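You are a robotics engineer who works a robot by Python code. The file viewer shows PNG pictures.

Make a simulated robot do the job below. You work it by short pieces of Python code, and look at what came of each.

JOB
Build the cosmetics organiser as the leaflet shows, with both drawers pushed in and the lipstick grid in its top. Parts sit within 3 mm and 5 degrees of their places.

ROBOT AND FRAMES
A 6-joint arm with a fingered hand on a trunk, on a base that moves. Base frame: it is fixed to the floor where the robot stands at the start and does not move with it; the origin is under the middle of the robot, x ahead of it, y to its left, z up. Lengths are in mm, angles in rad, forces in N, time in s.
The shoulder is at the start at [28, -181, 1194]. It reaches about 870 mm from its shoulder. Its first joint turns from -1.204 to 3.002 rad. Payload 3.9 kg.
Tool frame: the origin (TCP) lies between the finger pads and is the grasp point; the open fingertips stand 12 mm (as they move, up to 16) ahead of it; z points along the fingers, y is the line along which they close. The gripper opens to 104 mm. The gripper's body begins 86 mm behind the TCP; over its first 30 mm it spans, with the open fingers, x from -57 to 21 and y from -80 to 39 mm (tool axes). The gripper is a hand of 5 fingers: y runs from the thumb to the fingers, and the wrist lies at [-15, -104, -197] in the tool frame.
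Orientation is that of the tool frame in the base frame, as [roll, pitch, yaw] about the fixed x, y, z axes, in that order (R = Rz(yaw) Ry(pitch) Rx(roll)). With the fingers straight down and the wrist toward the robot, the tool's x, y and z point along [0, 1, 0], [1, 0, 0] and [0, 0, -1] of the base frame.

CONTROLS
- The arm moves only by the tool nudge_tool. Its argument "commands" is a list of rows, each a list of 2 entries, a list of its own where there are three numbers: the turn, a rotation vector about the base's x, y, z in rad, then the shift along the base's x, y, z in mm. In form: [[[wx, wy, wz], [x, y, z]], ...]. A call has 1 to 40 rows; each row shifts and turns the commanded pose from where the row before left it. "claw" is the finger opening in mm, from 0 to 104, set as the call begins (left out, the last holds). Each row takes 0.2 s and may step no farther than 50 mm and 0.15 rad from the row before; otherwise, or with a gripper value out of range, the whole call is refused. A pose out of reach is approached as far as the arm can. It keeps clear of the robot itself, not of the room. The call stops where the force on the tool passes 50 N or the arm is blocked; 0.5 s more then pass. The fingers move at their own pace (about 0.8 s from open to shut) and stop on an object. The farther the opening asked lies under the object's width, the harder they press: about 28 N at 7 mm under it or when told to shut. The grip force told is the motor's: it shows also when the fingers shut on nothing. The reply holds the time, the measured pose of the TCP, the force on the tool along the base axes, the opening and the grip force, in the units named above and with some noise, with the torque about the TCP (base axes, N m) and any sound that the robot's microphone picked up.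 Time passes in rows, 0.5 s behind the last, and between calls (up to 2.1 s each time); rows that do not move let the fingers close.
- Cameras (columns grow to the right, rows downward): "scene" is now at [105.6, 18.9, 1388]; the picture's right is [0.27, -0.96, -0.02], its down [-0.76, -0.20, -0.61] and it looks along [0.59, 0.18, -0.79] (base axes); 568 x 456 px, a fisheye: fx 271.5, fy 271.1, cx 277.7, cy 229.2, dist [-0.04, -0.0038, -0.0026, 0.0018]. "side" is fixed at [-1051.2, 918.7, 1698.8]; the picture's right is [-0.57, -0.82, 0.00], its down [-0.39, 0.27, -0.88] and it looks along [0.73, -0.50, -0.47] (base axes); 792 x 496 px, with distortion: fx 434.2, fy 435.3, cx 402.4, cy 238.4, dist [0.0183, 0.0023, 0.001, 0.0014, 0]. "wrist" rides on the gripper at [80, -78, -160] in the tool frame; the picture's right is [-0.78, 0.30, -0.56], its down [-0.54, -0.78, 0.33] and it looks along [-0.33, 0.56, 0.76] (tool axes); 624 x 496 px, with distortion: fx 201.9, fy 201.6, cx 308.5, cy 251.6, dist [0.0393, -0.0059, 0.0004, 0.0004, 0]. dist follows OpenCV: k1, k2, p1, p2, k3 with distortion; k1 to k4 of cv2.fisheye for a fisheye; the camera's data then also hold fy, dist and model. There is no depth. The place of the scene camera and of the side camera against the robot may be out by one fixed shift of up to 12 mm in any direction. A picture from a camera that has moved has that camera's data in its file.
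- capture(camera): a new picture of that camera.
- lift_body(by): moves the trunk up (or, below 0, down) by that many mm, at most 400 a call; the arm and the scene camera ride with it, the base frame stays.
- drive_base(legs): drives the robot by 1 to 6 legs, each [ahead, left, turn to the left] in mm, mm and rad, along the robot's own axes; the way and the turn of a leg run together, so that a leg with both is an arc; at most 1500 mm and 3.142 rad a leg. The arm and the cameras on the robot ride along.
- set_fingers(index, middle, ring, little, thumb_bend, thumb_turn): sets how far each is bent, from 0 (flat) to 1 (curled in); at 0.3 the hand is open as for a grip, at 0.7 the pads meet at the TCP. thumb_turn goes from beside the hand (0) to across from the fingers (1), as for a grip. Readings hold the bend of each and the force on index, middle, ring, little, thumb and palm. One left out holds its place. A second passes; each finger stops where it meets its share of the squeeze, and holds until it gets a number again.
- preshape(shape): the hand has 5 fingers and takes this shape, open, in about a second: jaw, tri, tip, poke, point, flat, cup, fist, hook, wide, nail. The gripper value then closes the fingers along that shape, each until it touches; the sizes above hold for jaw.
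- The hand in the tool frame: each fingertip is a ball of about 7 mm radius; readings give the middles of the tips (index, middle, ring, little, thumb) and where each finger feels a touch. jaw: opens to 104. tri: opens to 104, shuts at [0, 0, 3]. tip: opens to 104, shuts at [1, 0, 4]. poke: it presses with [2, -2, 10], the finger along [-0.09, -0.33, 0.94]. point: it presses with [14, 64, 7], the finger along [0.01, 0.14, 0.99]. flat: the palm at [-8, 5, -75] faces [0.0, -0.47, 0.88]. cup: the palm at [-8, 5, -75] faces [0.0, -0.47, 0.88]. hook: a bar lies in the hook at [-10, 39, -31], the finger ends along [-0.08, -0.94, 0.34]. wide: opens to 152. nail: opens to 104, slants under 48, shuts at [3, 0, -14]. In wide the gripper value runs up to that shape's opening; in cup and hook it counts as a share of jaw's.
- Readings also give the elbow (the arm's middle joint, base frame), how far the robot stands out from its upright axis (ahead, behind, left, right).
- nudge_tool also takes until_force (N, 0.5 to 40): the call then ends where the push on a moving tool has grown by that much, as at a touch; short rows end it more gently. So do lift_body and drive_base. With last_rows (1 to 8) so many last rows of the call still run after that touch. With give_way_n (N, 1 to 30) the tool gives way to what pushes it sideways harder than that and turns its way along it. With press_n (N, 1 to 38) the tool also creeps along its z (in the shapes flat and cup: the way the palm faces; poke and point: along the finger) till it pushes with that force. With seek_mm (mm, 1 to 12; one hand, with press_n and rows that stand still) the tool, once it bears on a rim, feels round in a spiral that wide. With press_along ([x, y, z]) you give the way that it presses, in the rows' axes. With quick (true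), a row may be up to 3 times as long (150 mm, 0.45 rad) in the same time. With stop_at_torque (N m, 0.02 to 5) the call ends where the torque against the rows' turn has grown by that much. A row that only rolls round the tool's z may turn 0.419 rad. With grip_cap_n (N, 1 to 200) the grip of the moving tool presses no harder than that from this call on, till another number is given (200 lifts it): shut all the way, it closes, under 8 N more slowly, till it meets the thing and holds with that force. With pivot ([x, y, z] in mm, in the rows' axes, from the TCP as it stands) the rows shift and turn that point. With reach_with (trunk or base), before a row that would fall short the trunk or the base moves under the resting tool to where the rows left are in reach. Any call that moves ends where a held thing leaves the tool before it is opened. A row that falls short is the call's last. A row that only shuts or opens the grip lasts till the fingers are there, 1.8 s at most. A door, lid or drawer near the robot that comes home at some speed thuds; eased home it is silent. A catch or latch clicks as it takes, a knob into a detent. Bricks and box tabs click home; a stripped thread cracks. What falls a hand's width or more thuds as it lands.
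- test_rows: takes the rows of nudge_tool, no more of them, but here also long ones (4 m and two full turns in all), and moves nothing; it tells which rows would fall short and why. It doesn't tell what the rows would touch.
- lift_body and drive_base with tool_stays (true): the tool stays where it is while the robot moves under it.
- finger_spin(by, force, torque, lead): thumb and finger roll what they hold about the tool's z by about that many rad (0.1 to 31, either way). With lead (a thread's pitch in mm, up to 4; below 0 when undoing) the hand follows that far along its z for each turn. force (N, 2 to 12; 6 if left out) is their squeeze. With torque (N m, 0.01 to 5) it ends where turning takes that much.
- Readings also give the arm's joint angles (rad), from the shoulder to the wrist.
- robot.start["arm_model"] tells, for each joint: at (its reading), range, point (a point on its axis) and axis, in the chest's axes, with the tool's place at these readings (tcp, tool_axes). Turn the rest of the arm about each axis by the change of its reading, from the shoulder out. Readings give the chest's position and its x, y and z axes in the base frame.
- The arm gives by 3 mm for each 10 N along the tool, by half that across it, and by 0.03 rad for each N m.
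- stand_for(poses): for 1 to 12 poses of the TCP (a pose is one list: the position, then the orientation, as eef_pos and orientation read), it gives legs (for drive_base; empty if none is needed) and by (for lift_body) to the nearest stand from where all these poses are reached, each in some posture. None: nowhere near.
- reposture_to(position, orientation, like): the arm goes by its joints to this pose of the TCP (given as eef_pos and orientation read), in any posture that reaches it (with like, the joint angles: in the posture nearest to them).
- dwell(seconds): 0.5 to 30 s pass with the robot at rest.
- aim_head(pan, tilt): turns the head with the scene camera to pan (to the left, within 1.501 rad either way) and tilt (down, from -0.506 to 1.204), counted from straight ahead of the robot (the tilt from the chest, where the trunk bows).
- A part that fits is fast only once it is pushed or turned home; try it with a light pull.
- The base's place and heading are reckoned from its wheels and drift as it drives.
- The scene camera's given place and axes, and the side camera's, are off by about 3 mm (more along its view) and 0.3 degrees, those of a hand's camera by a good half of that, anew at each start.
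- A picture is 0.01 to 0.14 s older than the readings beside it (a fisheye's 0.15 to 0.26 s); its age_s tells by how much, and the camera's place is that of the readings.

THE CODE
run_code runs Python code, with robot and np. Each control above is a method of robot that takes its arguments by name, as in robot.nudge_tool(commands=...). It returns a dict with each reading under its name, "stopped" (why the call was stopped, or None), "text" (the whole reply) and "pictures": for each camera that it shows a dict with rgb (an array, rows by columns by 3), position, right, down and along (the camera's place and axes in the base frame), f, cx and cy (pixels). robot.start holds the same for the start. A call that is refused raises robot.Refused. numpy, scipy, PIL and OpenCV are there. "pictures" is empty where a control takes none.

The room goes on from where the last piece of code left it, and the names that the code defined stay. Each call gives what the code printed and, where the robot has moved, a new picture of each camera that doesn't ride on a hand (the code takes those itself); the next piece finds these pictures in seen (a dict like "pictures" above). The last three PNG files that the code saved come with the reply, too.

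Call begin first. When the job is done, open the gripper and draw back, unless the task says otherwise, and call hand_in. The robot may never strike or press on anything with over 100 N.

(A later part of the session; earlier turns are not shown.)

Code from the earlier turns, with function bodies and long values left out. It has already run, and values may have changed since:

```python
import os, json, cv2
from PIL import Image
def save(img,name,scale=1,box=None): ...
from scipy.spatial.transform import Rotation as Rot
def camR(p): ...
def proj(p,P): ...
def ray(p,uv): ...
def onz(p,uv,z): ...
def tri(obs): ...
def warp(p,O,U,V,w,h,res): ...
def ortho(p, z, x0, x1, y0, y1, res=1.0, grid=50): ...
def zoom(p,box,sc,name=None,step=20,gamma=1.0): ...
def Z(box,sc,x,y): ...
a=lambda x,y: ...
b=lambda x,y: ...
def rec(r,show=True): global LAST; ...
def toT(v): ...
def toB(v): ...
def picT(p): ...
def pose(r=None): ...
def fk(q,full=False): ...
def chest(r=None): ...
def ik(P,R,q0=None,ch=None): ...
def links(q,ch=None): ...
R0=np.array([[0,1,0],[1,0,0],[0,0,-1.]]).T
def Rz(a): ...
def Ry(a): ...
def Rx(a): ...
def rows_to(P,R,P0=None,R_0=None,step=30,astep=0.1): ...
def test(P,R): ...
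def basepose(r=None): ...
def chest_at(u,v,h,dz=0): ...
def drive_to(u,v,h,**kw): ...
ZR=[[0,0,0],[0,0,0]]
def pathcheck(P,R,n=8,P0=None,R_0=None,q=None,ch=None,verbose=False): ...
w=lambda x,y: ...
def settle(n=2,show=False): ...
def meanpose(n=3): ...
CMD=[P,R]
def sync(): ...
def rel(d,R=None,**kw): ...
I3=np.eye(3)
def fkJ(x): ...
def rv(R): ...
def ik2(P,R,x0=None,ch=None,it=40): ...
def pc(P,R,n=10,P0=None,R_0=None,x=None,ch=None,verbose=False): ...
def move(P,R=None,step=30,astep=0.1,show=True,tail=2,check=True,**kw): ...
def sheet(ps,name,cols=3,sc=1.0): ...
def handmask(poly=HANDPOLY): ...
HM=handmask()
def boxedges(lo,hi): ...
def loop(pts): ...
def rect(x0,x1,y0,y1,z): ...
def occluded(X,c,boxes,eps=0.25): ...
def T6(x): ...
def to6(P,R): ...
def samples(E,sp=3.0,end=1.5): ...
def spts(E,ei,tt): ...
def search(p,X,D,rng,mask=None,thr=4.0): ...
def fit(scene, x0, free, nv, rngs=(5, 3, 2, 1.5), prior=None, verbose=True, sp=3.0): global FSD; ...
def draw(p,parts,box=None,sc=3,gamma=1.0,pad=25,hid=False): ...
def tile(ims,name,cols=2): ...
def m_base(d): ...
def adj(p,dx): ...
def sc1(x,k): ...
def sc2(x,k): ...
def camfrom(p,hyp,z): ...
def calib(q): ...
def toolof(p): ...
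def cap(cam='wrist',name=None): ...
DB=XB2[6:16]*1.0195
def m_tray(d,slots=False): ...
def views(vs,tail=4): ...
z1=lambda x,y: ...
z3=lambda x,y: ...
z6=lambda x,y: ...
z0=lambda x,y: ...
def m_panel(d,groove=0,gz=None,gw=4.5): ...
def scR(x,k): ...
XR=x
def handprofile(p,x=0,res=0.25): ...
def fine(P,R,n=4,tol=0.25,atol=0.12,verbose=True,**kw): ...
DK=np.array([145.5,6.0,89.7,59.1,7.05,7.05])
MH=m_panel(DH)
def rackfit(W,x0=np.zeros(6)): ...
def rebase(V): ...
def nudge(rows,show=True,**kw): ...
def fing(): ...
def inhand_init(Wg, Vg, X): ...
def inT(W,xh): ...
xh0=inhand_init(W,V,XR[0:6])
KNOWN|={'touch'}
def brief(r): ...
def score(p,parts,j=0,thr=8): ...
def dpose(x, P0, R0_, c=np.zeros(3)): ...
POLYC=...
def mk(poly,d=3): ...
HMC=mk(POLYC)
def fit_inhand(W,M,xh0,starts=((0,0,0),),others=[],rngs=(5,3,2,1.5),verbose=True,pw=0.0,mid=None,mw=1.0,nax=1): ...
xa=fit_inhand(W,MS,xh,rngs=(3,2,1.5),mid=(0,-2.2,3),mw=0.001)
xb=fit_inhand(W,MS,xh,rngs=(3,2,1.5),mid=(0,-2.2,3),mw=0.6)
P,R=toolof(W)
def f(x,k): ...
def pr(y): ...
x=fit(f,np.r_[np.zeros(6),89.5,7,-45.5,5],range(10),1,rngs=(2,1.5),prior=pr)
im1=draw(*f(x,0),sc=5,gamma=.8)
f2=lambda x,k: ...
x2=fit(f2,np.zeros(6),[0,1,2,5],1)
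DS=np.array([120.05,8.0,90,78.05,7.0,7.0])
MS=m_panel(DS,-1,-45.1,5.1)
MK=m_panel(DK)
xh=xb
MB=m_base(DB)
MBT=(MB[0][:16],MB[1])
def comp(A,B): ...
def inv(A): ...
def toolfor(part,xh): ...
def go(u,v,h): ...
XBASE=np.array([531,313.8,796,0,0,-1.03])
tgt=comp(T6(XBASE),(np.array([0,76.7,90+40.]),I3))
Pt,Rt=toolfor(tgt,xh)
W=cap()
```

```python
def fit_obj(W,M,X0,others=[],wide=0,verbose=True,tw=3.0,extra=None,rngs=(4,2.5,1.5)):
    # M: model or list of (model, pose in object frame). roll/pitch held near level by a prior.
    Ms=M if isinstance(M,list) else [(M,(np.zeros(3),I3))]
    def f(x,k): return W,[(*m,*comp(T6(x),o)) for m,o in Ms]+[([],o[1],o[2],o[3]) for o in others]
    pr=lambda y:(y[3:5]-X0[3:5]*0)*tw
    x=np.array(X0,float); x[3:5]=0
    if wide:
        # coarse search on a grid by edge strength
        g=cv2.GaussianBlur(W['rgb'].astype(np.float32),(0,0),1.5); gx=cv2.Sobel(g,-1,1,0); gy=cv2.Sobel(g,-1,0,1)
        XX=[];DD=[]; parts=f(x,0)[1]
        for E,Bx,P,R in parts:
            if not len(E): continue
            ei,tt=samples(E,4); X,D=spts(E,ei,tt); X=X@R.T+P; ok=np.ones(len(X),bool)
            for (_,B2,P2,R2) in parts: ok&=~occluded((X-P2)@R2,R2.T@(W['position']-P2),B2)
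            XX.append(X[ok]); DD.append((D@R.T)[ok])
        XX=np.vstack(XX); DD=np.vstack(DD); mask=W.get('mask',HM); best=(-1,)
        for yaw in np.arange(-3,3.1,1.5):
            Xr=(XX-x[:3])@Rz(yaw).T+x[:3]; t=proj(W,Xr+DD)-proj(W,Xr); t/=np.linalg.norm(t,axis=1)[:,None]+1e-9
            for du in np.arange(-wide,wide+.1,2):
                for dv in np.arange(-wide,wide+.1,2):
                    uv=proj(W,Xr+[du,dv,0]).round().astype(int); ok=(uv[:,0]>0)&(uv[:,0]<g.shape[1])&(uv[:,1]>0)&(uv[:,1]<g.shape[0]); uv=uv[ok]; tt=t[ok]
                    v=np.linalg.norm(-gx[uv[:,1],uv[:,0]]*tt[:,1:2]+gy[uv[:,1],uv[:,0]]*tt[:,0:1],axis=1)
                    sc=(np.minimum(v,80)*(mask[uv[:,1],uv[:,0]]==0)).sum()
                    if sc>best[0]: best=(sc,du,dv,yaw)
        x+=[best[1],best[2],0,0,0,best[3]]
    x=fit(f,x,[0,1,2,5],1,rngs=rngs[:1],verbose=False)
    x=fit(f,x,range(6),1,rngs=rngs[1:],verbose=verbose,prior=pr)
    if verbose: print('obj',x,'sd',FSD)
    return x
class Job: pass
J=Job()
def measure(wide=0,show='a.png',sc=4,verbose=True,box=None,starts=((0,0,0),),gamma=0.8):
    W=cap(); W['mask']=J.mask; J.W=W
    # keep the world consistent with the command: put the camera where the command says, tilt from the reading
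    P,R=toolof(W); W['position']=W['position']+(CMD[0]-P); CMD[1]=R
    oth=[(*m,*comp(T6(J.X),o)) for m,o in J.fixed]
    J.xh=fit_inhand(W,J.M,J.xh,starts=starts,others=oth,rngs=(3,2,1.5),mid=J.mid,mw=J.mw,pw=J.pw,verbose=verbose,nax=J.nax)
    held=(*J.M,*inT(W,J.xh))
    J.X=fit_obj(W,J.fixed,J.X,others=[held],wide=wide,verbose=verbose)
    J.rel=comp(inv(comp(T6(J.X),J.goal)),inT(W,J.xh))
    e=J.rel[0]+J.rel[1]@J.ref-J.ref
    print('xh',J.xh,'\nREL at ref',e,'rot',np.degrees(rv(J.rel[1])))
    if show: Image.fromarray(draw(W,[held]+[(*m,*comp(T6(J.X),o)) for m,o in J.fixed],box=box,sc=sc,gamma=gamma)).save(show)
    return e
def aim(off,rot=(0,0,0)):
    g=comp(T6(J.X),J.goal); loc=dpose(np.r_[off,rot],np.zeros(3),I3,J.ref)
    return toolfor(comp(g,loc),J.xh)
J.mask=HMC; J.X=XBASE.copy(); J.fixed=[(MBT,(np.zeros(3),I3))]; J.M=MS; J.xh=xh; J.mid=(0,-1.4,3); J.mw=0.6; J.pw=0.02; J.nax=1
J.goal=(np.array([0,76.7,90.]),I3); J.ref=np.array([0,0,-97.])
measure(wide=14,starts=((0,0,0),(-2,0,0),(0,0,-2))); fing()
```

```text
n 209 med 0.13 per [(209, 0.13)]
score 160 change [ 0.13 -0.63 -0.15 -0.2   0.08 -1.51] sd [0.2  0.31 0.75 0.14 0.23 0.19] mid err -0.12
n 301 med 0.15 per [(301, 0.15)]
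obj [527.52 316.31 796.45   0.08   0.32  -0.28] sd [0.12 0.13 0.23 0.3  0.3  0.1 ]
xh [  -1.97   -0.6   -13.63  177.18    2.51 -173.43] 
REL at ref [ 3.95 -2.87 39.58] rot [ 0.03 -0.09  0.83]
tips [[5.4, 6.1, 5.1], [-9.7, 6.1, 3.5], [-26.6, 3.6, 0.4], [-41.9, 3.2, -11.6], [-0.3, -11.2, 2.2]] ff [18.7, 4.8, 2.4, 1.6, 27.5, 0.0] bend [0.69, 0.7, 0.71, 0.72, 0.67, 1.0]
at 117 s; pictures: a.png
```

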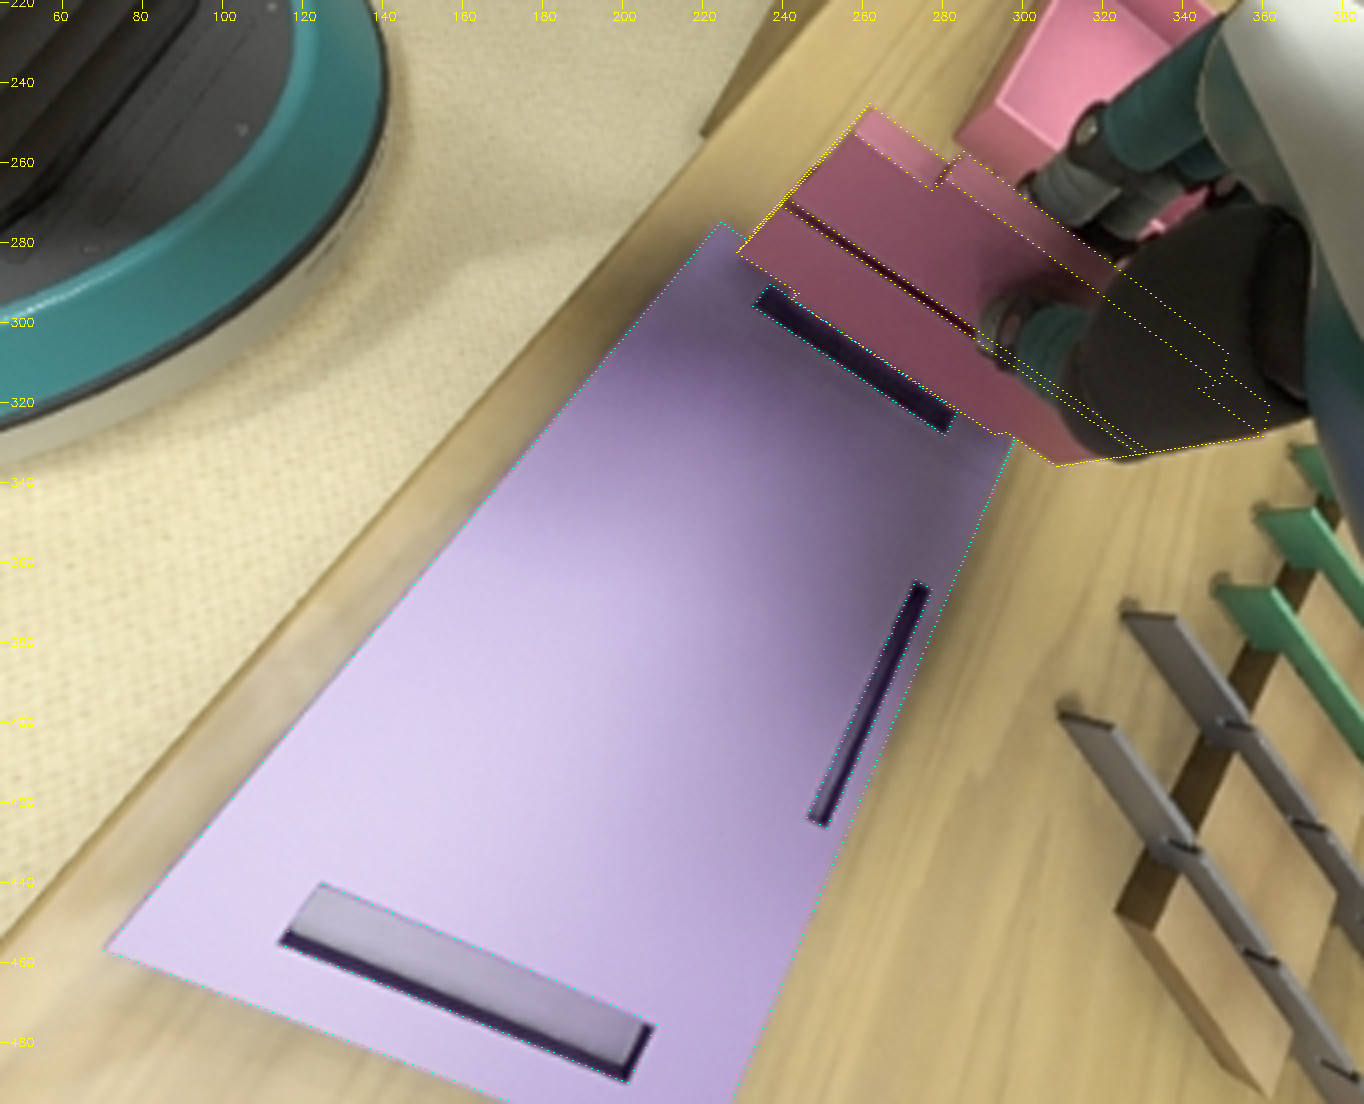

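```python
move(*aim([0,0,20]),step=10,show=False); measure(show=None,verbose=False)
move(*aim([0,0,11]),step=5,show=False); measure(show='a.png',sc=8,box=(200,230,370,370))
```

```text
xh [  -2.08   -0.55  -13.52  177.16    2.59 -173.53] 
REL at ref [ 1.14 -0.03 20.47] rot [ 0.16  0.04 -0.23]
n 208 med 0.12 per [(208, 0.12)]
score 164 change [ 0.14 -0.12 -0.39  0.01 -0.27 -0.1 ] sd [0.21 0.32 0.74 0.14 0.25 0.18] mid err -0.07
n 218 med 0.14 per [(218, 0.14)]
obj [527.69 317.91 797.81   0.17   1.61  -0.07] sd [0.11 0.16 0.29 0.38 0.3  0.11]
xh [  -1.87   -0.66  -13.92  177.17    2.86 -173.63] 
REL at ref [-0.48 -1.2   9.33] rot [ 0.08 -1.71 -0.21]
at 120 s; pictures: scene, side, a.png
```

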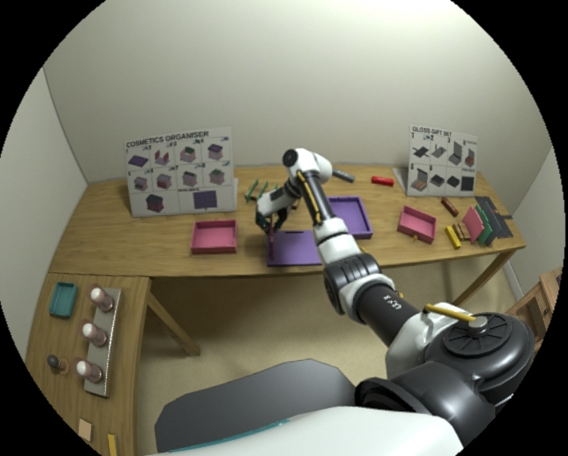

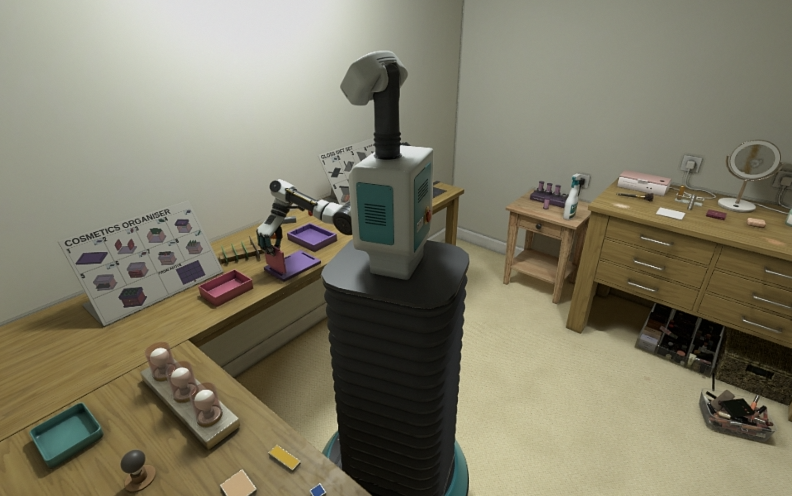

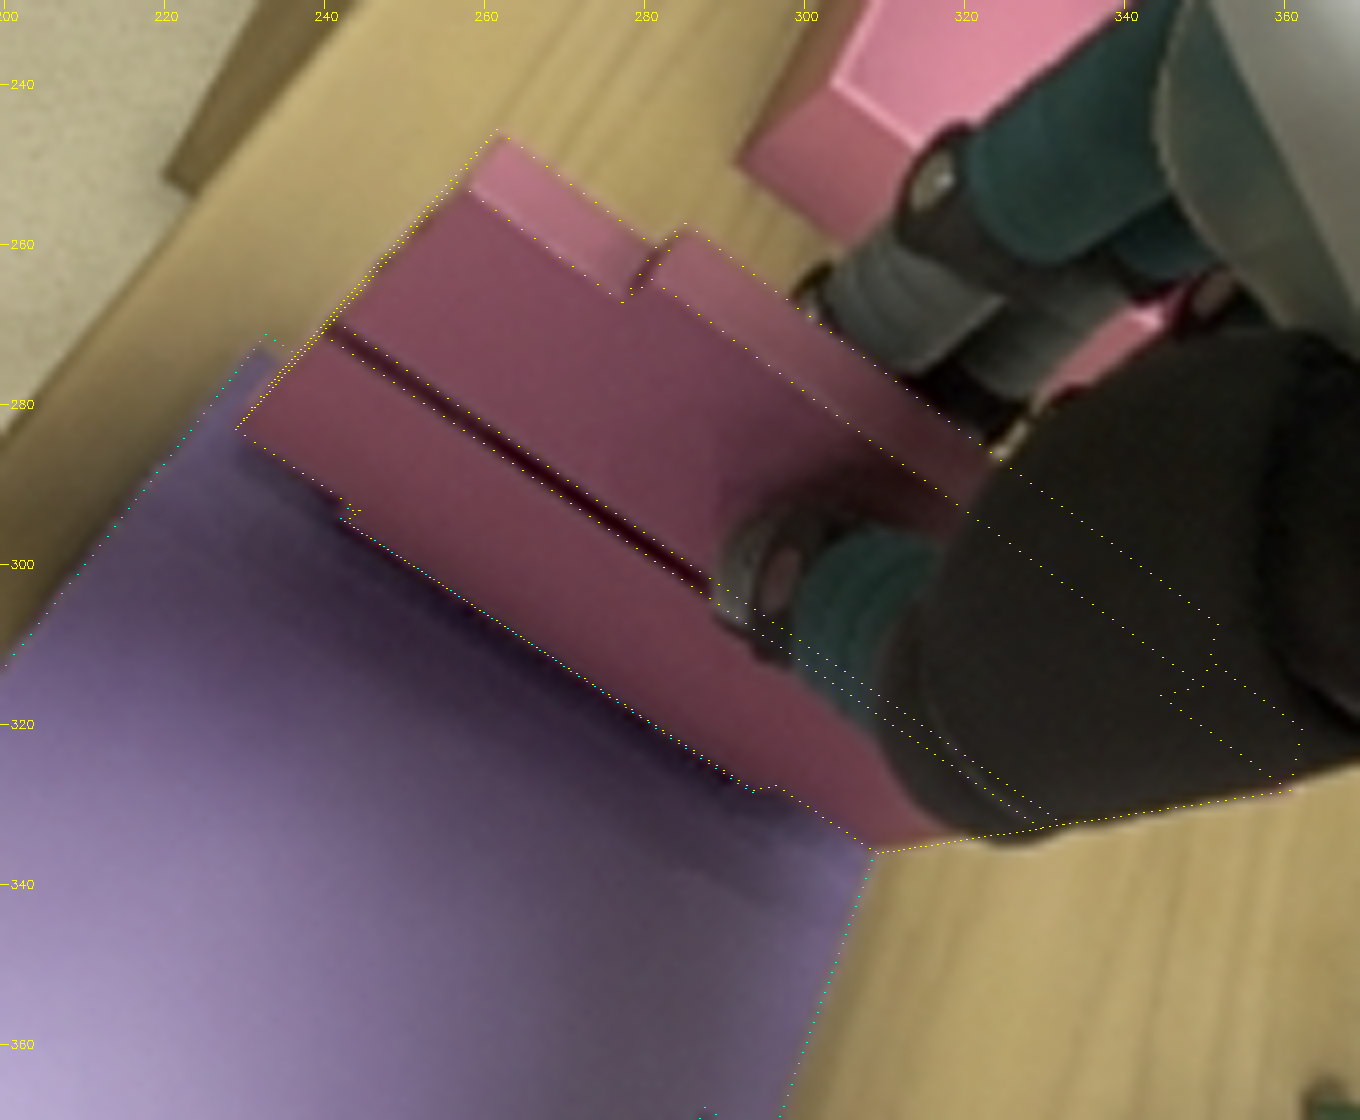

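```python
def silhouette(W,part,dil=5):
    m=np.zeros(W['rgb'].shape[:2],np.uint8); E,Bx,P,R=part
    for lo,hi in Bx:
        ei,tt=samples(boxedges(lo,hi),10,0.01); X,_=spts(boxedges(lo,hi),ei,tt); X=np.r_[X,np.array(boxedges(lo,hi)).reshape(-1,3)]
        uv=np.clip(proj(W,X@R.T+P),-2000,2000); cv2.fillConvexPoly(m,cv2.convexHull(uv.round().astype(np.int32)),1)
    return cv2.dilate(m,cv2.getStructuringElement(cv2.MORPH_ELLIPSE,(dil,dil)))
def measure(wide=0,show='a.png',sc=4,verbose=True,box=None,starts=((0,0,0),),gamma=0.8,refit=True):
    W=cap(); W['mask']=J.mask; J.W=W
    P,R=toolof(W); W['position']=W['position']+(CMD[0]-P); CMD[1]=R
    oth=[(*m,*comp(T6(J.X),o)) for m,o in J.fixed]
    if refit: J.xh=fit_inhand(W,J.M,J.xh,starts=starts,others=oth,rngs=(3,2,1.5),mid=J.mid,mw=J.mw,pw=J.pw,verbose=verbose,nax=J.nax)
    held=(*J.M,*inT(W,J.xh)); W2=dict(W); W2['mask']=J.mask|silhouette(W,held,7)
    J.X=fit_obj(W2,J.fixed,J.X,others=[held],wide=wide,verbose=verbose,tw=8)
    J.rel=comp(inv(comp(T6(J.X),J.goal)),inT(W,J.xh))
    e=J.rel[0]+J.rel[1]@J.ref-J.ref
    print('xh',J.xh,'X',J.X,'\nREL at ref',e,'rot',np.degrees(rv(J.rel[1])))
    if show: Image.fromarray(draw(W,[held]+[(*m,*comp(T6(J.X),o)) for m,o in J.fixed],box=box,sc=sc,gamma=gamma)).save(show)
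    return e
J.X=np.array([527.5,316.5,796.4,0,0,-0.2])
measure(sc=4,gamma=0.6)
```

```text
n 208 med 0.11 per [(208, 0.11)]
score 165 change [-0.02  0.02  0.09 -0.01  0.    0.02] sd [0.21 0.31 0.75 0.13 0.24 0.18] mid err -0.08
n 188 med 0.1 per [(188, 0.1)]
obj [527.86 317.21 795.61   0.    -0.01  -0.17] sd [0.1  0.12 0.26 0.07 0.08 0.08]
xh [  -1.9    -0.64  -13.83  177.18    2.85 -173.61] X [527.86 317.21 795.61   0.    -0.01  -0.17] 
REL at ref [-0.71 -0.47 11.66] rot [ 0.25 -0.08 -0.14]
at 120 s; pictures: a.png
```

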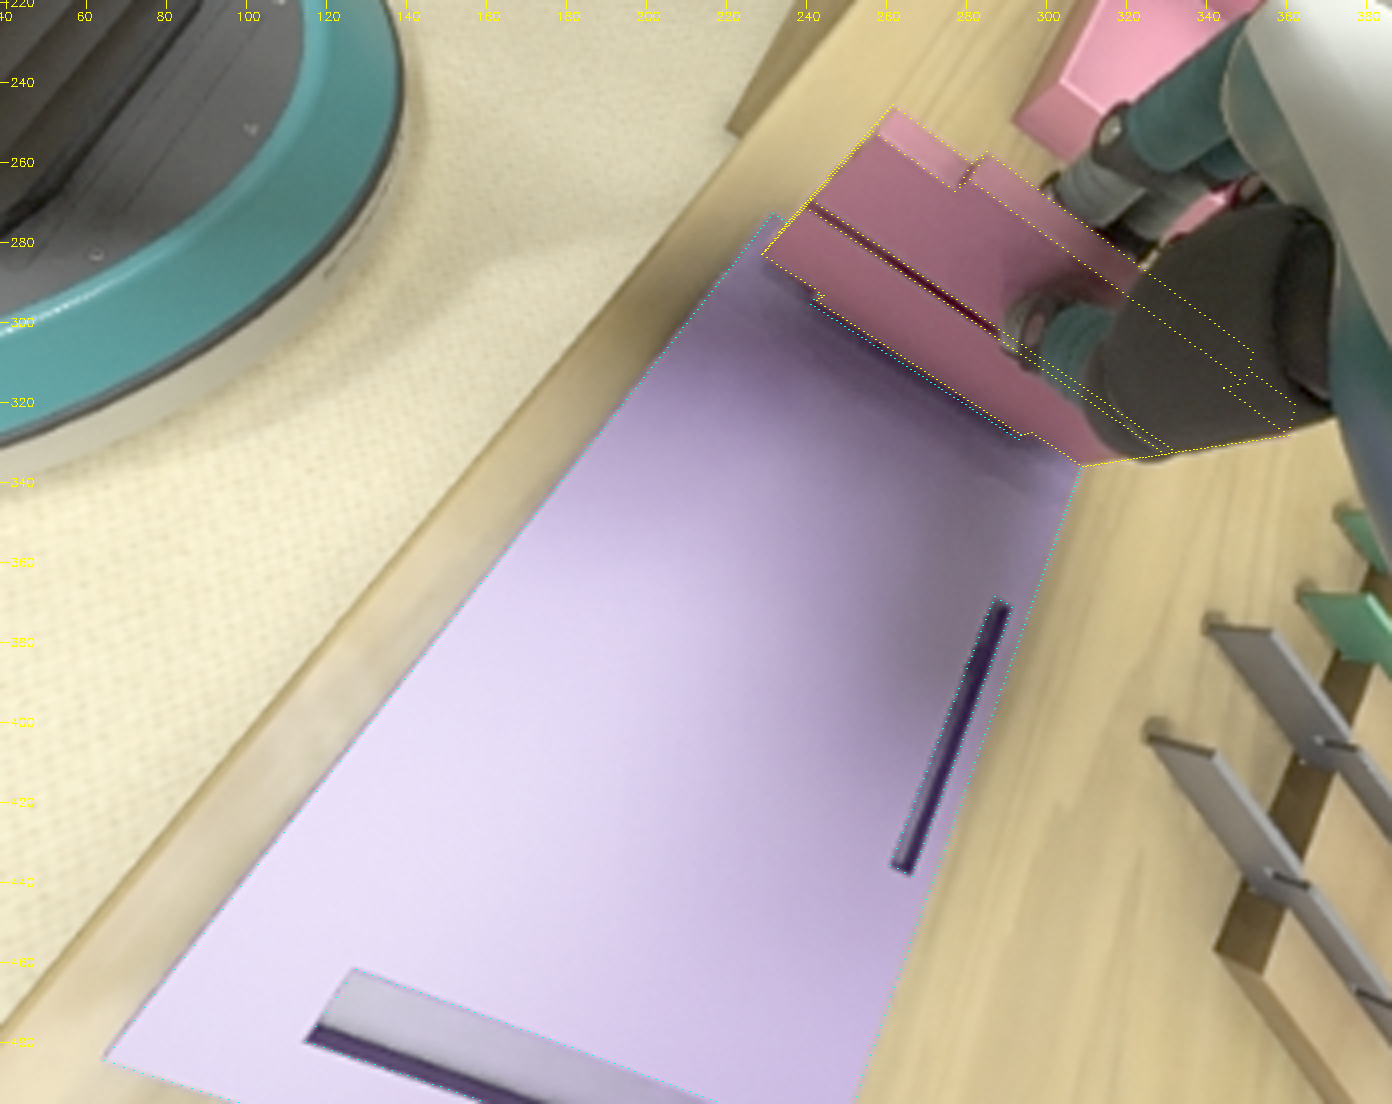

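```python
move(*aim([0,0,8.5]),step=5,show=False); measure(show=None,verbose=False)
P,R=aim([0,0,8.3]); move(P,R,show=False)
r=rel([0,0,-10],step=1,until_force=4,tail=0)
measure(sc=7,box=(200,230,370,370),verbose=False,gamma=0.6); brief(settle(3))
```

```text
xh [  -2.18   -0.69  -13.81  176.98    1.97 -173.48] X [528.18 317.67 795.69  -0.    -0.01  -0.13] 
REL at ref [-1.6  -1.29  8.41] rot [-0.53  0.98  0.23]
t 124.7 P [523.9 397.3 874.2] rpy [ 1.5 -3.2 96.6] F [ 0.1  0.6 -1.1] M [ 0.02  0.   -0.02] gap 0.1 gf 27.9 stop stopped in row 10: the force on the tool changed by as much as was asked; the commanded pose now lies on the row's line, as far along as the tool got
   !! ["stopped in row 10: the force on the tool changed by as much as was asked; the commanded pose now lies on the row's line, as far along as the tool got"]
xh [  -2.13   -0.78  -13.15  177.82    2.63 -172.77] X [526.27 319.5  795.83   0.    -0.    -0.08] 
REL at ref [1.34 1.54 1.4 ] rot [ 0.97 -0.68 -0.57]
t 125.3 P [523.3 397.1 874.1] rpy [ 1.5 -3.3 96.6] F [ 0.4 -0.2 -1.6] M [ 0.02 -0.02 -0.03] gap 0.1 gf 27.7 stop None
at 125 s; pictures: scene, side, a.png
```

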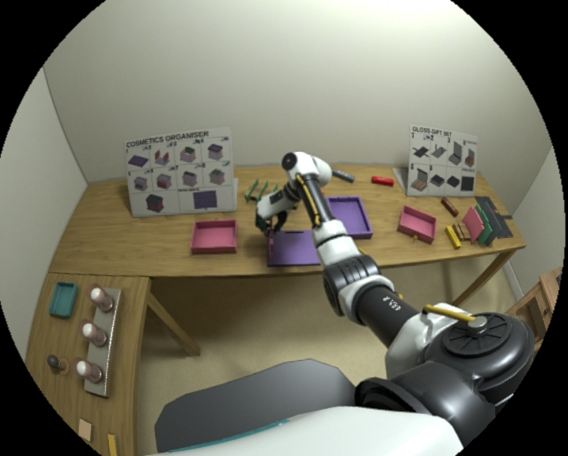

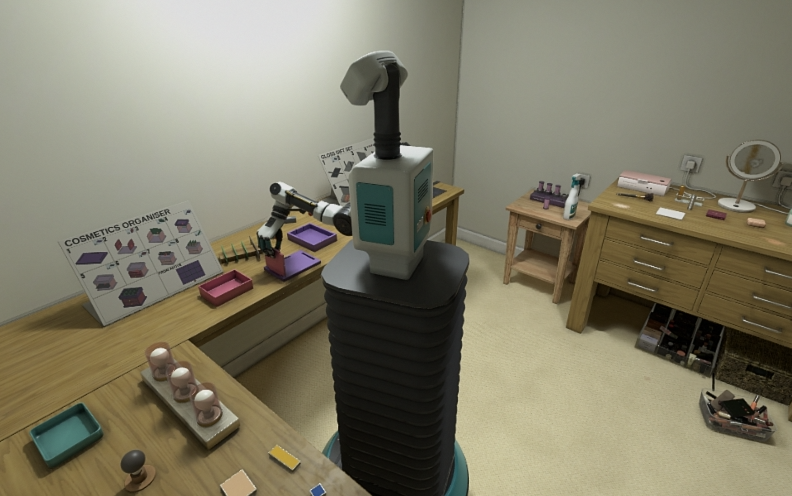

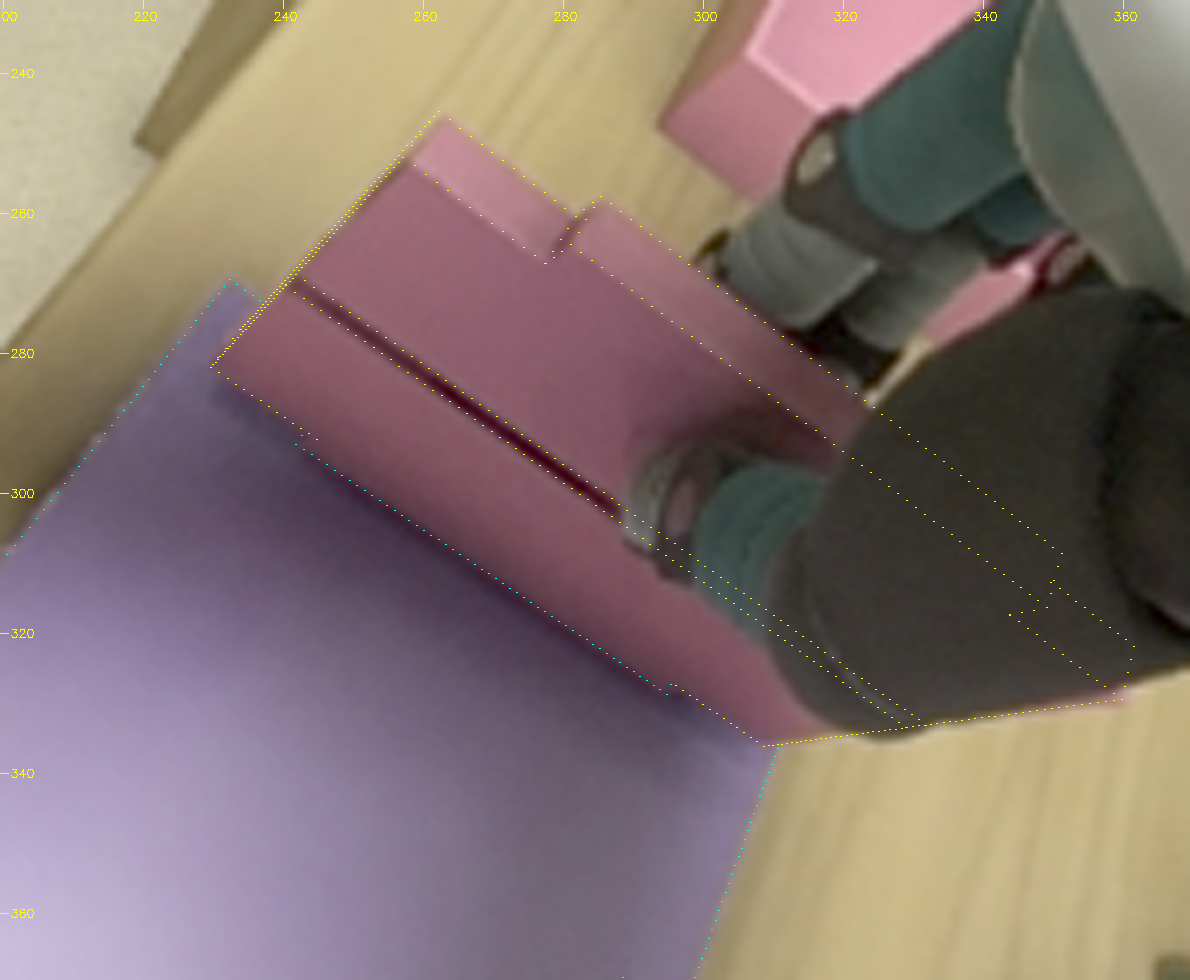

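```python
z0=CMD[0][2]
r=rel([0,0,-4],step=0.5,until_force=6,tail=0); brief(settle(3))
measure(sc=7,box=(200,230,370,370),verbose=False,gamma=0.6)
```

```text
t 127.2 P [525.3 396.6 871. ] rpy [ 1.7 -3.3 96.6] F [ 1.   0.8 -1.3] M [ 0.05 -0.04  0.01] gap 0.1 gf 27.8 stop None
t 127.9 P [525.2 396.9 871.2] rpy [ 1.7 -3.3 96.6] F [ 0.3  1.1 -1.8] M [ 0.04 -0.05 -0.05] gap 0.1 gf 28.5 stop None
xh [  -2.64   -0.72  -12.74  177.73    2.24 -172.88] X [526.32 319.17 795.79  -0.01  -0.01  -0.04] 
REL at ref [ 1.2   1.68 -2.97] rot [ 0.77 -0.3  -0.4 ]
at 128 s; pictures: scene, side, a.png
```

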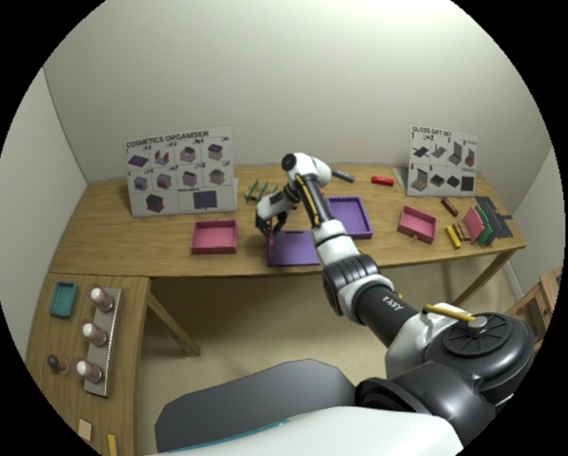

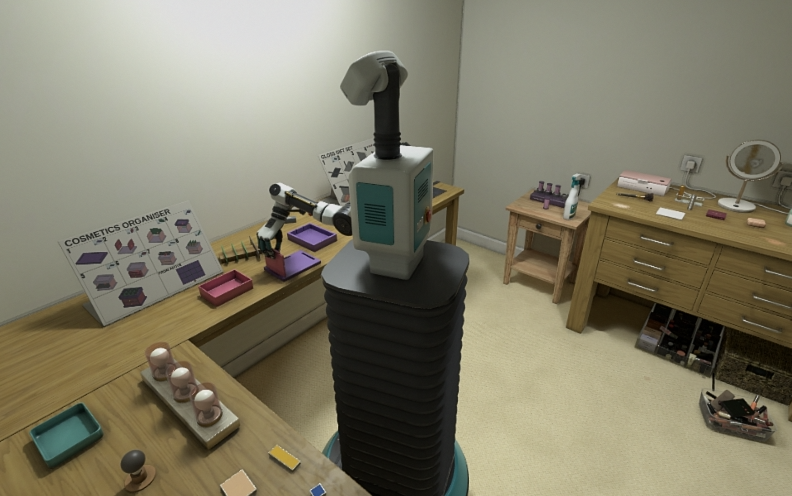

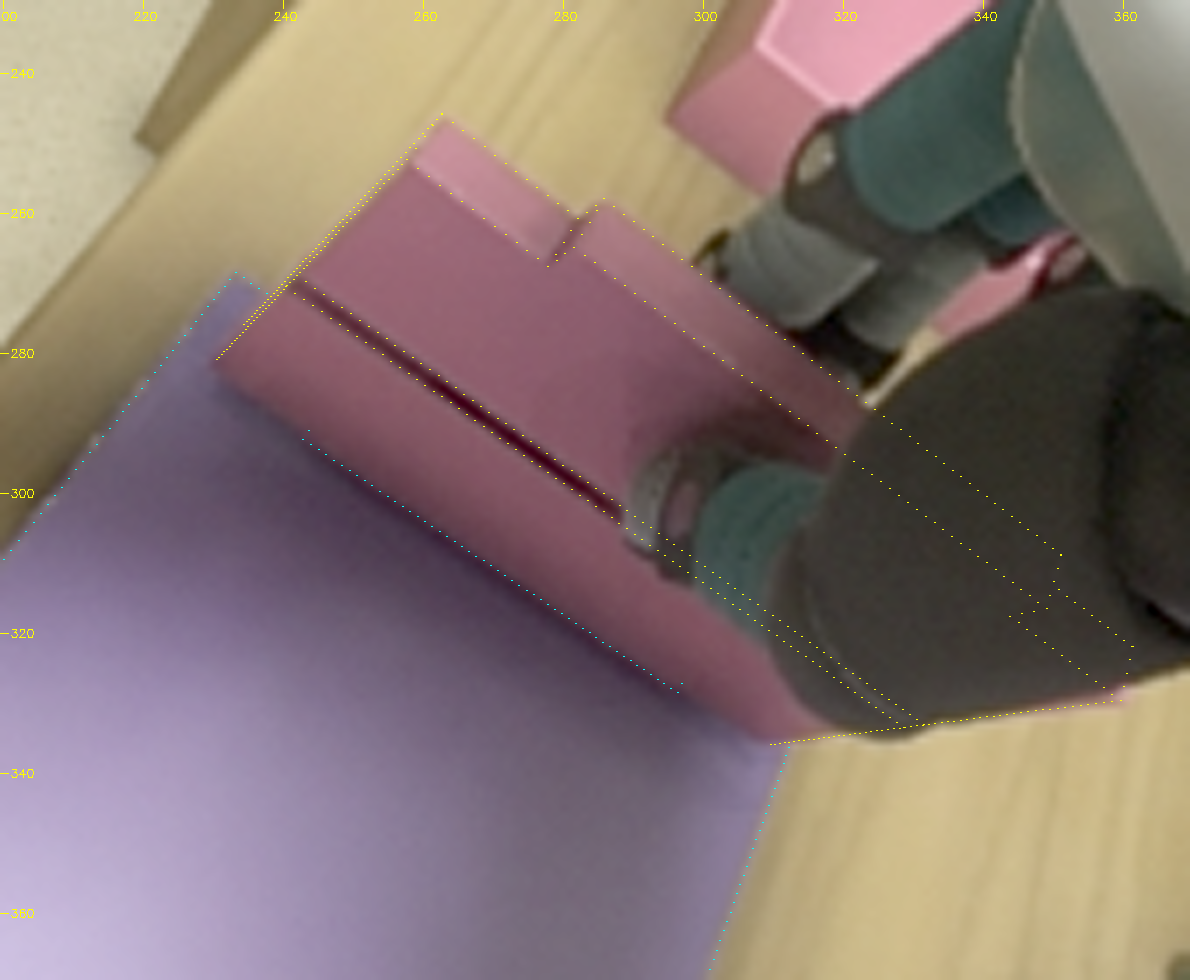

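```python
for i in range(5):
    r=rel([0,0,-1],step=0.5,until_force=6,tail=0,show=False); r2=settle(4); print(CMD[0].round(1),r['stopped'],toT(r2['force']).round(1),toT(r2['moment']).round(2))
    if toT(r2['force'])[2]>3: break
W=cap(); zoom(W,(200,230,370,370),7,'a.png',gamma=0.6)
```

```text
[523.9 397.3 869.2] None [-0.2  0.4 -1.2] [ 0.06 -0.06 -0.03]
[523.9 397.3 868.2] None [-0.4  0.5 -0.8] [ 0.02 -0.05 -0.01]
[523.9 397.3 867.2] None [1.4 0.5 1.9] [ 0.05 -0.01 -0.05]
[523.9 397.3 866.2] None [1.4 0.2 4.2] [ 0.02 -0.04 -0.04]
at 134 s; pictures: scene, side, a.png
```

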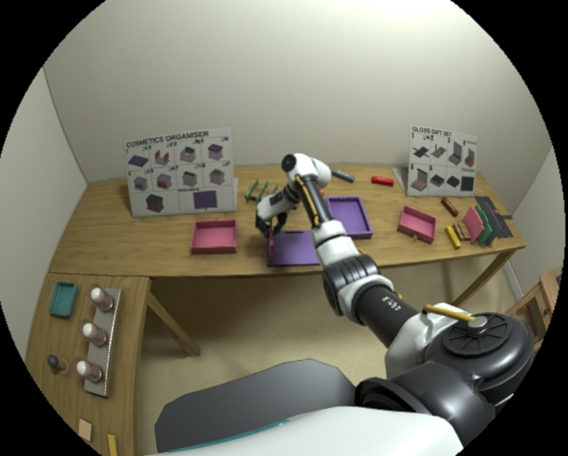

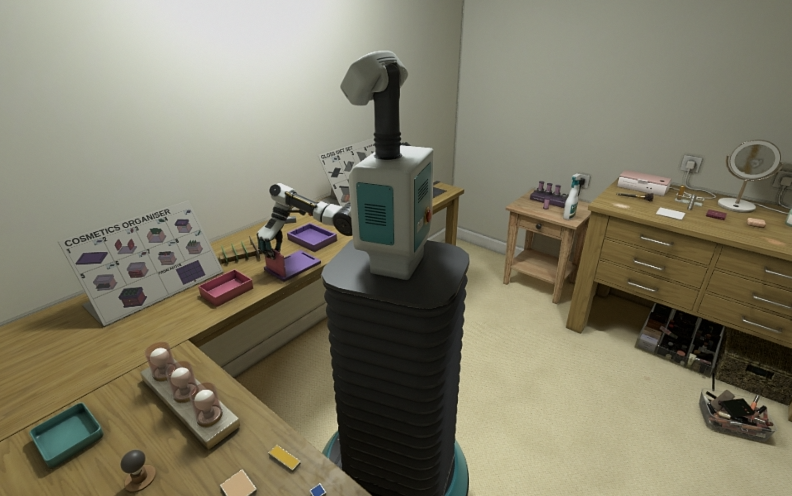

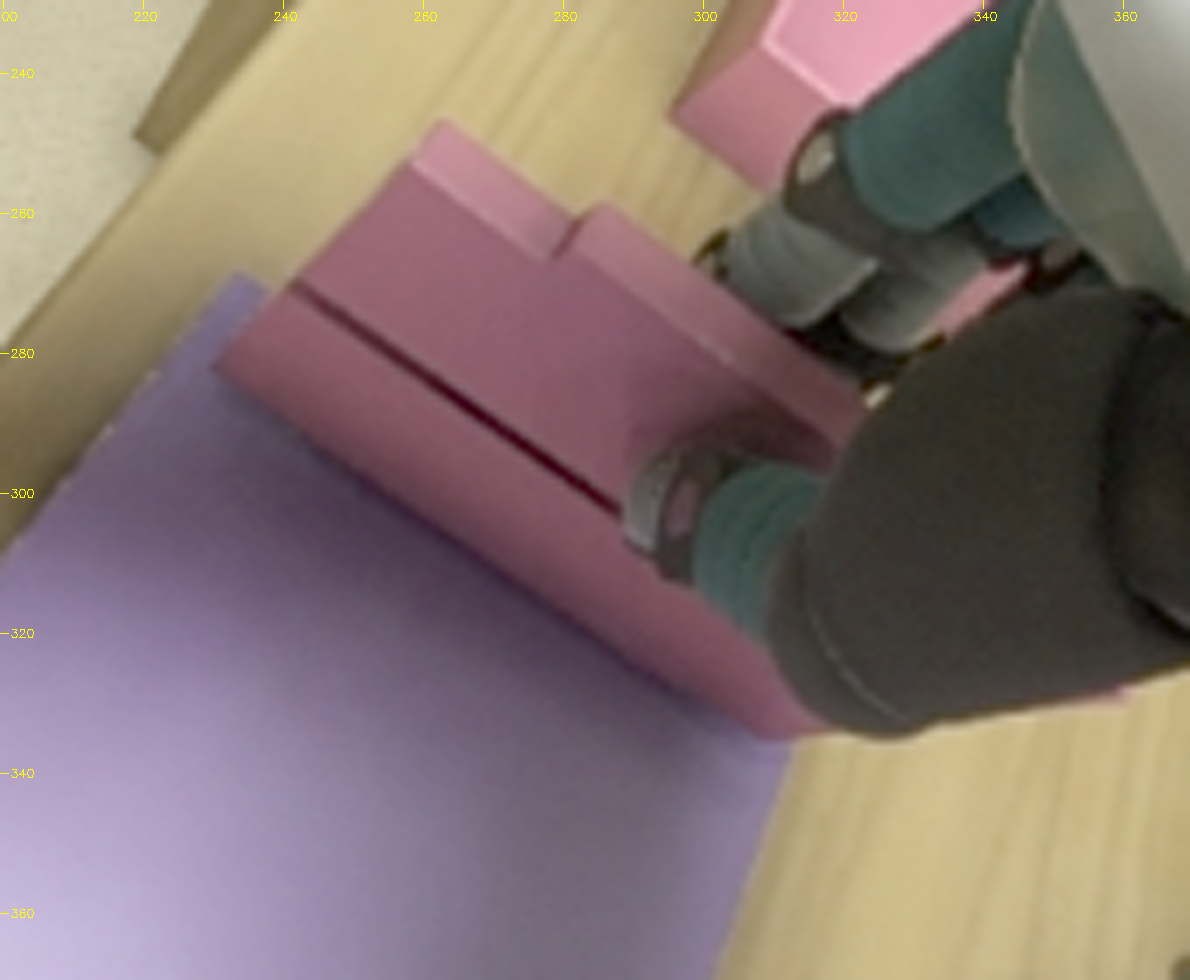

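```python
rel([0,0,1.2],show=False)
nudge([ZR]*2,claw=9); nudge([ZR]*3,claw=30); fing()
CAL=[]
def calview():
    W=cap(); CAL.append((W,CMD[0].copy(),CMD[1].copy())); return W
rel([0,0,45],step=8,until_force=4); calview()
Rc_=CMD[1].copy()
for d in [(0,0,60),(0,0,60),(50,0,0),(0,-70,0),(0,0,-60),(-70,0,-50)]:
    rel(d,show=False,tail=3); calview()
sheet([c[0] for c in CAL],'a.png',4,0.75)
```

```text
t 136.0 P [523.8 395.5 868.2] rpy [ 1.6 -3.2 96.7] F [0.6 0.6 0.2] M [-0.01  0.03  0.  ] gap 9.1 gf 0.1 stop None
t 137.1 P [523.9 395.6 868.4] rpy [ 1.6 -3.2 96.7] F [-0.1  0.  -0.3] M [ 0.02 -0.03  0.03] gap 30.3 gf 0.0 stop None
tips [[6.3, 22.2, 4.4], [-10.4, 21.9, 3.9], [-27.6, 22.5, -0.4], [-42.9, 24.9, -12.1], [0.0, -23.1, 3.2]] ff [0.1, 0.1, 0.0, 0.0, 0.1, 0.0] bend [0.58, 0.58, 0.59, 0.58, 0.58, 1.0]
t 139.5 P [525.6 397.4 912.7] rpy [ 1.6 -3.2 96.7] F [-0.5  0.4 -1. ] M [0.01 0.03 0.02] gap 30.3 gf 0.1 stop None
at 147 s; pictures: scene, side, a.png
```

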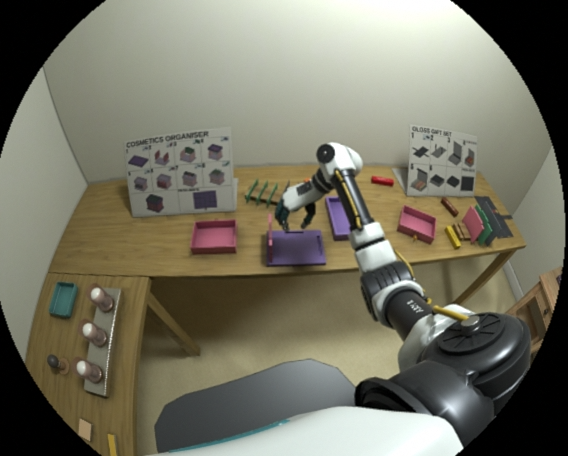

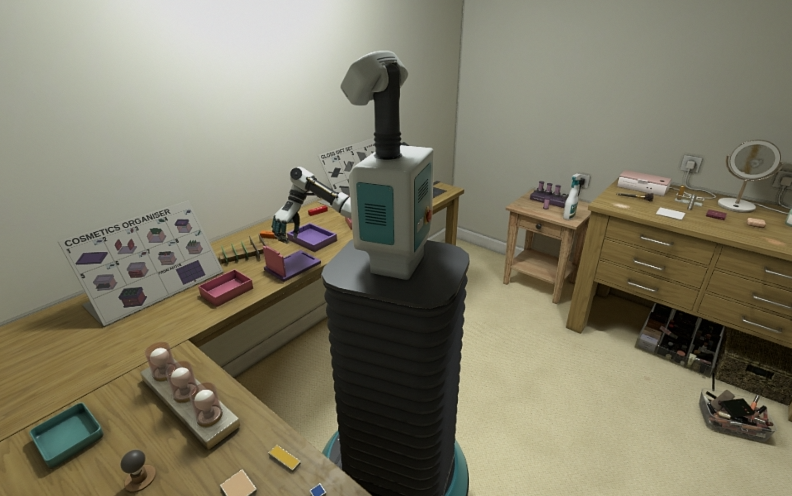

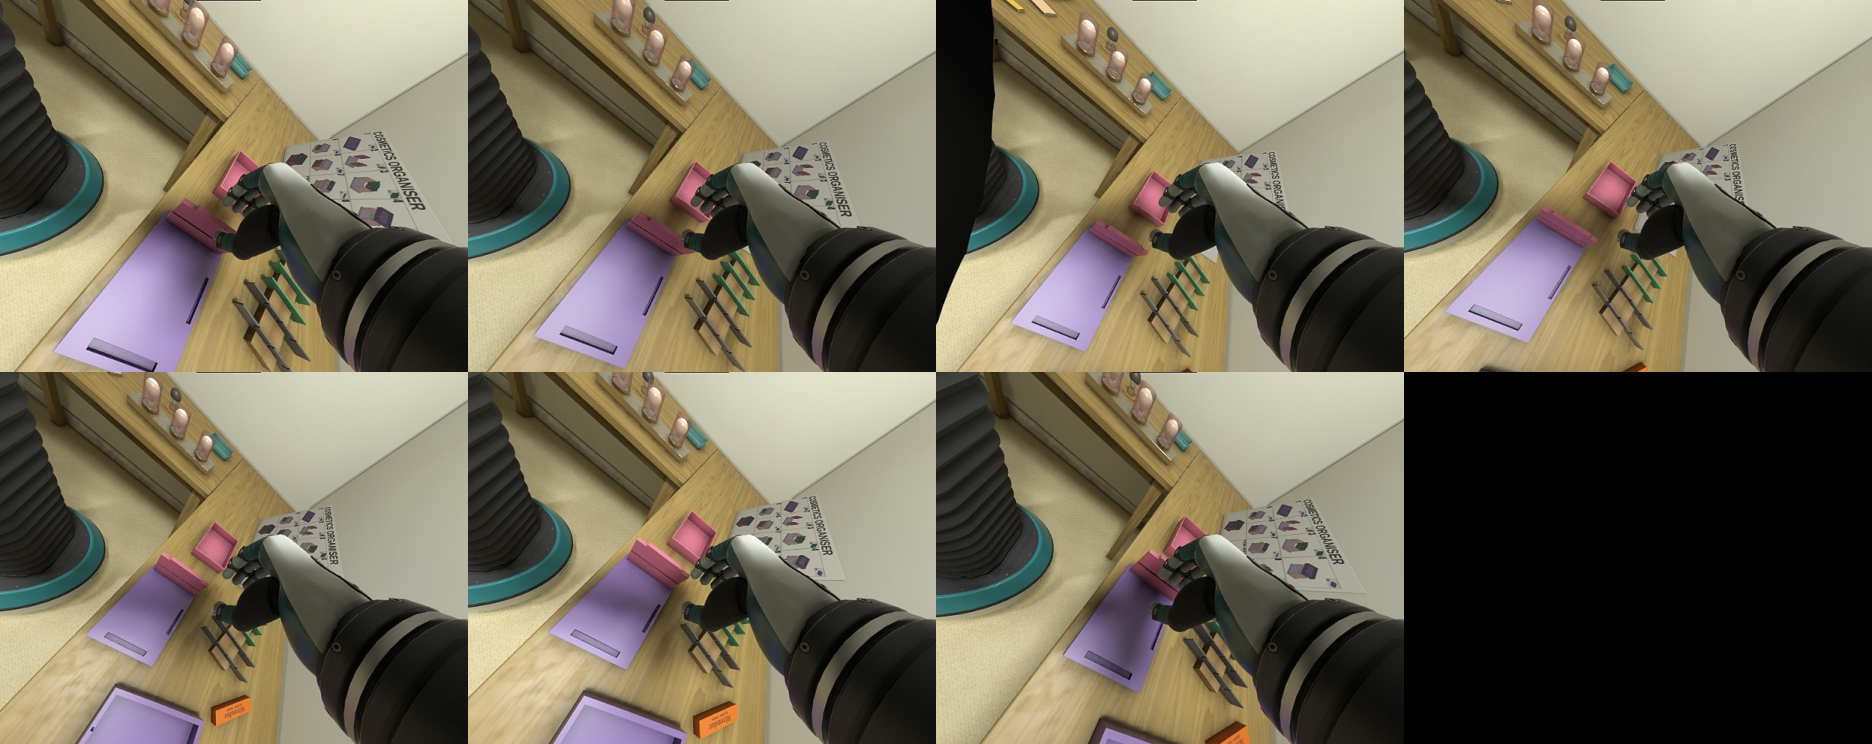

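```python
CV=[]
for W,P,R in CAL:
    p,r=toolof(W); print((p-P).round(1),(W['tool'][0]-P).round(1),np.degrees(rv(r@R.T)).round(2))
    q=dict(W); q['position']=W['position']+(P-p); CV.append(q)
def scC(x,k):
    p=adj(CV[k],x[28+6*k:34+6*k]+np.r_[0,0,0,x[25:28]])
    db=x[6:16]; mb=m_base(db); ds=np.r_[x[19:24],7]
    return p,[(mb[0][:16],mb[1],*T6(x)),(*m_panel(ds,-1,-ds[2]/2,5.1),*comp(T6(x),T6([x[16],x[17],ds[2],x[24],0,x[18]])))]
x0=np.r_[526,319,792,0,0,0, DB*1.015, 0,77.8,0, DS[:5], 0, np.zeros(3+42)]
pr=lambda y:np.r_[y[28:].reshape(-1,6).__mul__([1.2,1.2,1.2,7,7,7]).ravel(),y[3:5]*5,y[25:28]*2]
x=fit(scC,x0,[0,1,2,5],7,rngs=(4,3),prior=pr)
x=fit(scC,x,[i for i in range(70) if i not in(8,12)],7,rngs=(2.5,1.5,1.5),prior=pr)
print(x[:6],x[6:16],x[16:19],x[19:25],x[25:28]); print(x[28:].reshape(-1,6)); print(FSD[:26]); XC=x
tile([draw(*scC(x,k),sc=3,gamma=.8,pad=8) for k in (0,1,5,6)],'a.png',2)
```

```text
[ 0.7 -0.4 -0.3] [1.7 0.  0.3] [-0.05  0.05 -0.02]
[ 0.2  0.7 -0.9] [ 0.3 -0.7 -1.6] [-0.1  -0.38 -0.46]
[ 1.4 -0.1  0.9] [ 0.4 -1.2  0.7] [-0.02 -0.39 -0.53]
[0.6 0.5 0.5] [-1.8 -0.2  0.4] [ 0.04 -0.32 -0.4 ]
[ 1.2  1.8 -1.2] [-1.1  0.6  0.3] [-0.11 -0.38 -0.35]
[ 2.2  2.2 -1.4] [ 0.7  0.6 -0.6] [-0.08 -0.29 -0.49]
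[ 2.2  2.2 -0.9] [ 1.6  0.7 -0.6] [-0.04 -0.22 -0.44]
n 3531 med 0.42 per [(252, 0.34), (179, 0.74), (293, 0.63), (244, 0.3), (294, 0.46), (276, 0.33), (291, 0.78), (249, 0.33), (295, 0.52), (250, 0.76), (295, 0.51), (239, 0.24), (262, 0.23), (112, 0.38)]
n 3416 med 0.12 per [(249, 0.11), (172, 0.1), (287, 0.11), (231, 0.22), (287, 0.08), (265, 0.27), (285, 0.1), (233, 0.16), (289, 0.09), (238, 0.14), (289, 0.09), (228, 0.11), (257, 0.11), (106, 0.14)]
[525.64 317.18 799.08  -0.02  -0.01  -0.4 ] [129.38 177.41  12.18  76.23   9.36  80.32   0.    55.61   6.79  60.29] [-0.43 77.37  0.33] [117.9    7.9   87.24  77.95   6.88  -0.63] [-0.02 -0.02 -0.13]
[[-0.08 -0.02 -1.87  0.14 -0.01 -0.  ]
 [-0.81  0.2  -0.24  0.02 -0.   -0.05]
 [ 0.08  0.13 -2.01 -0.   -0.01  0.04]
 [-2.06 -1.85 -1.35  0.09  0.05  0.01]
 [-0.03 -2.25  0.72 -0.    0.   -0.12]
 [ 0.09 -0.79  0.08 -0.02 -0.    0.03]
 [ 0.05 -0.08  0.1  -0.03 -0.18 -0.02]]
[1.05 1.12 2.86 0.13 0.12 0.35 1.09 1.5  0.65 0.1  0.75 0.47 0.15 0.61 0.17 0.65 0.1  0.99 0.13 1.12 0.81 0.26 0.28 0.23 0.18 0.3 ]
at 147 s; pictures: a.png
```

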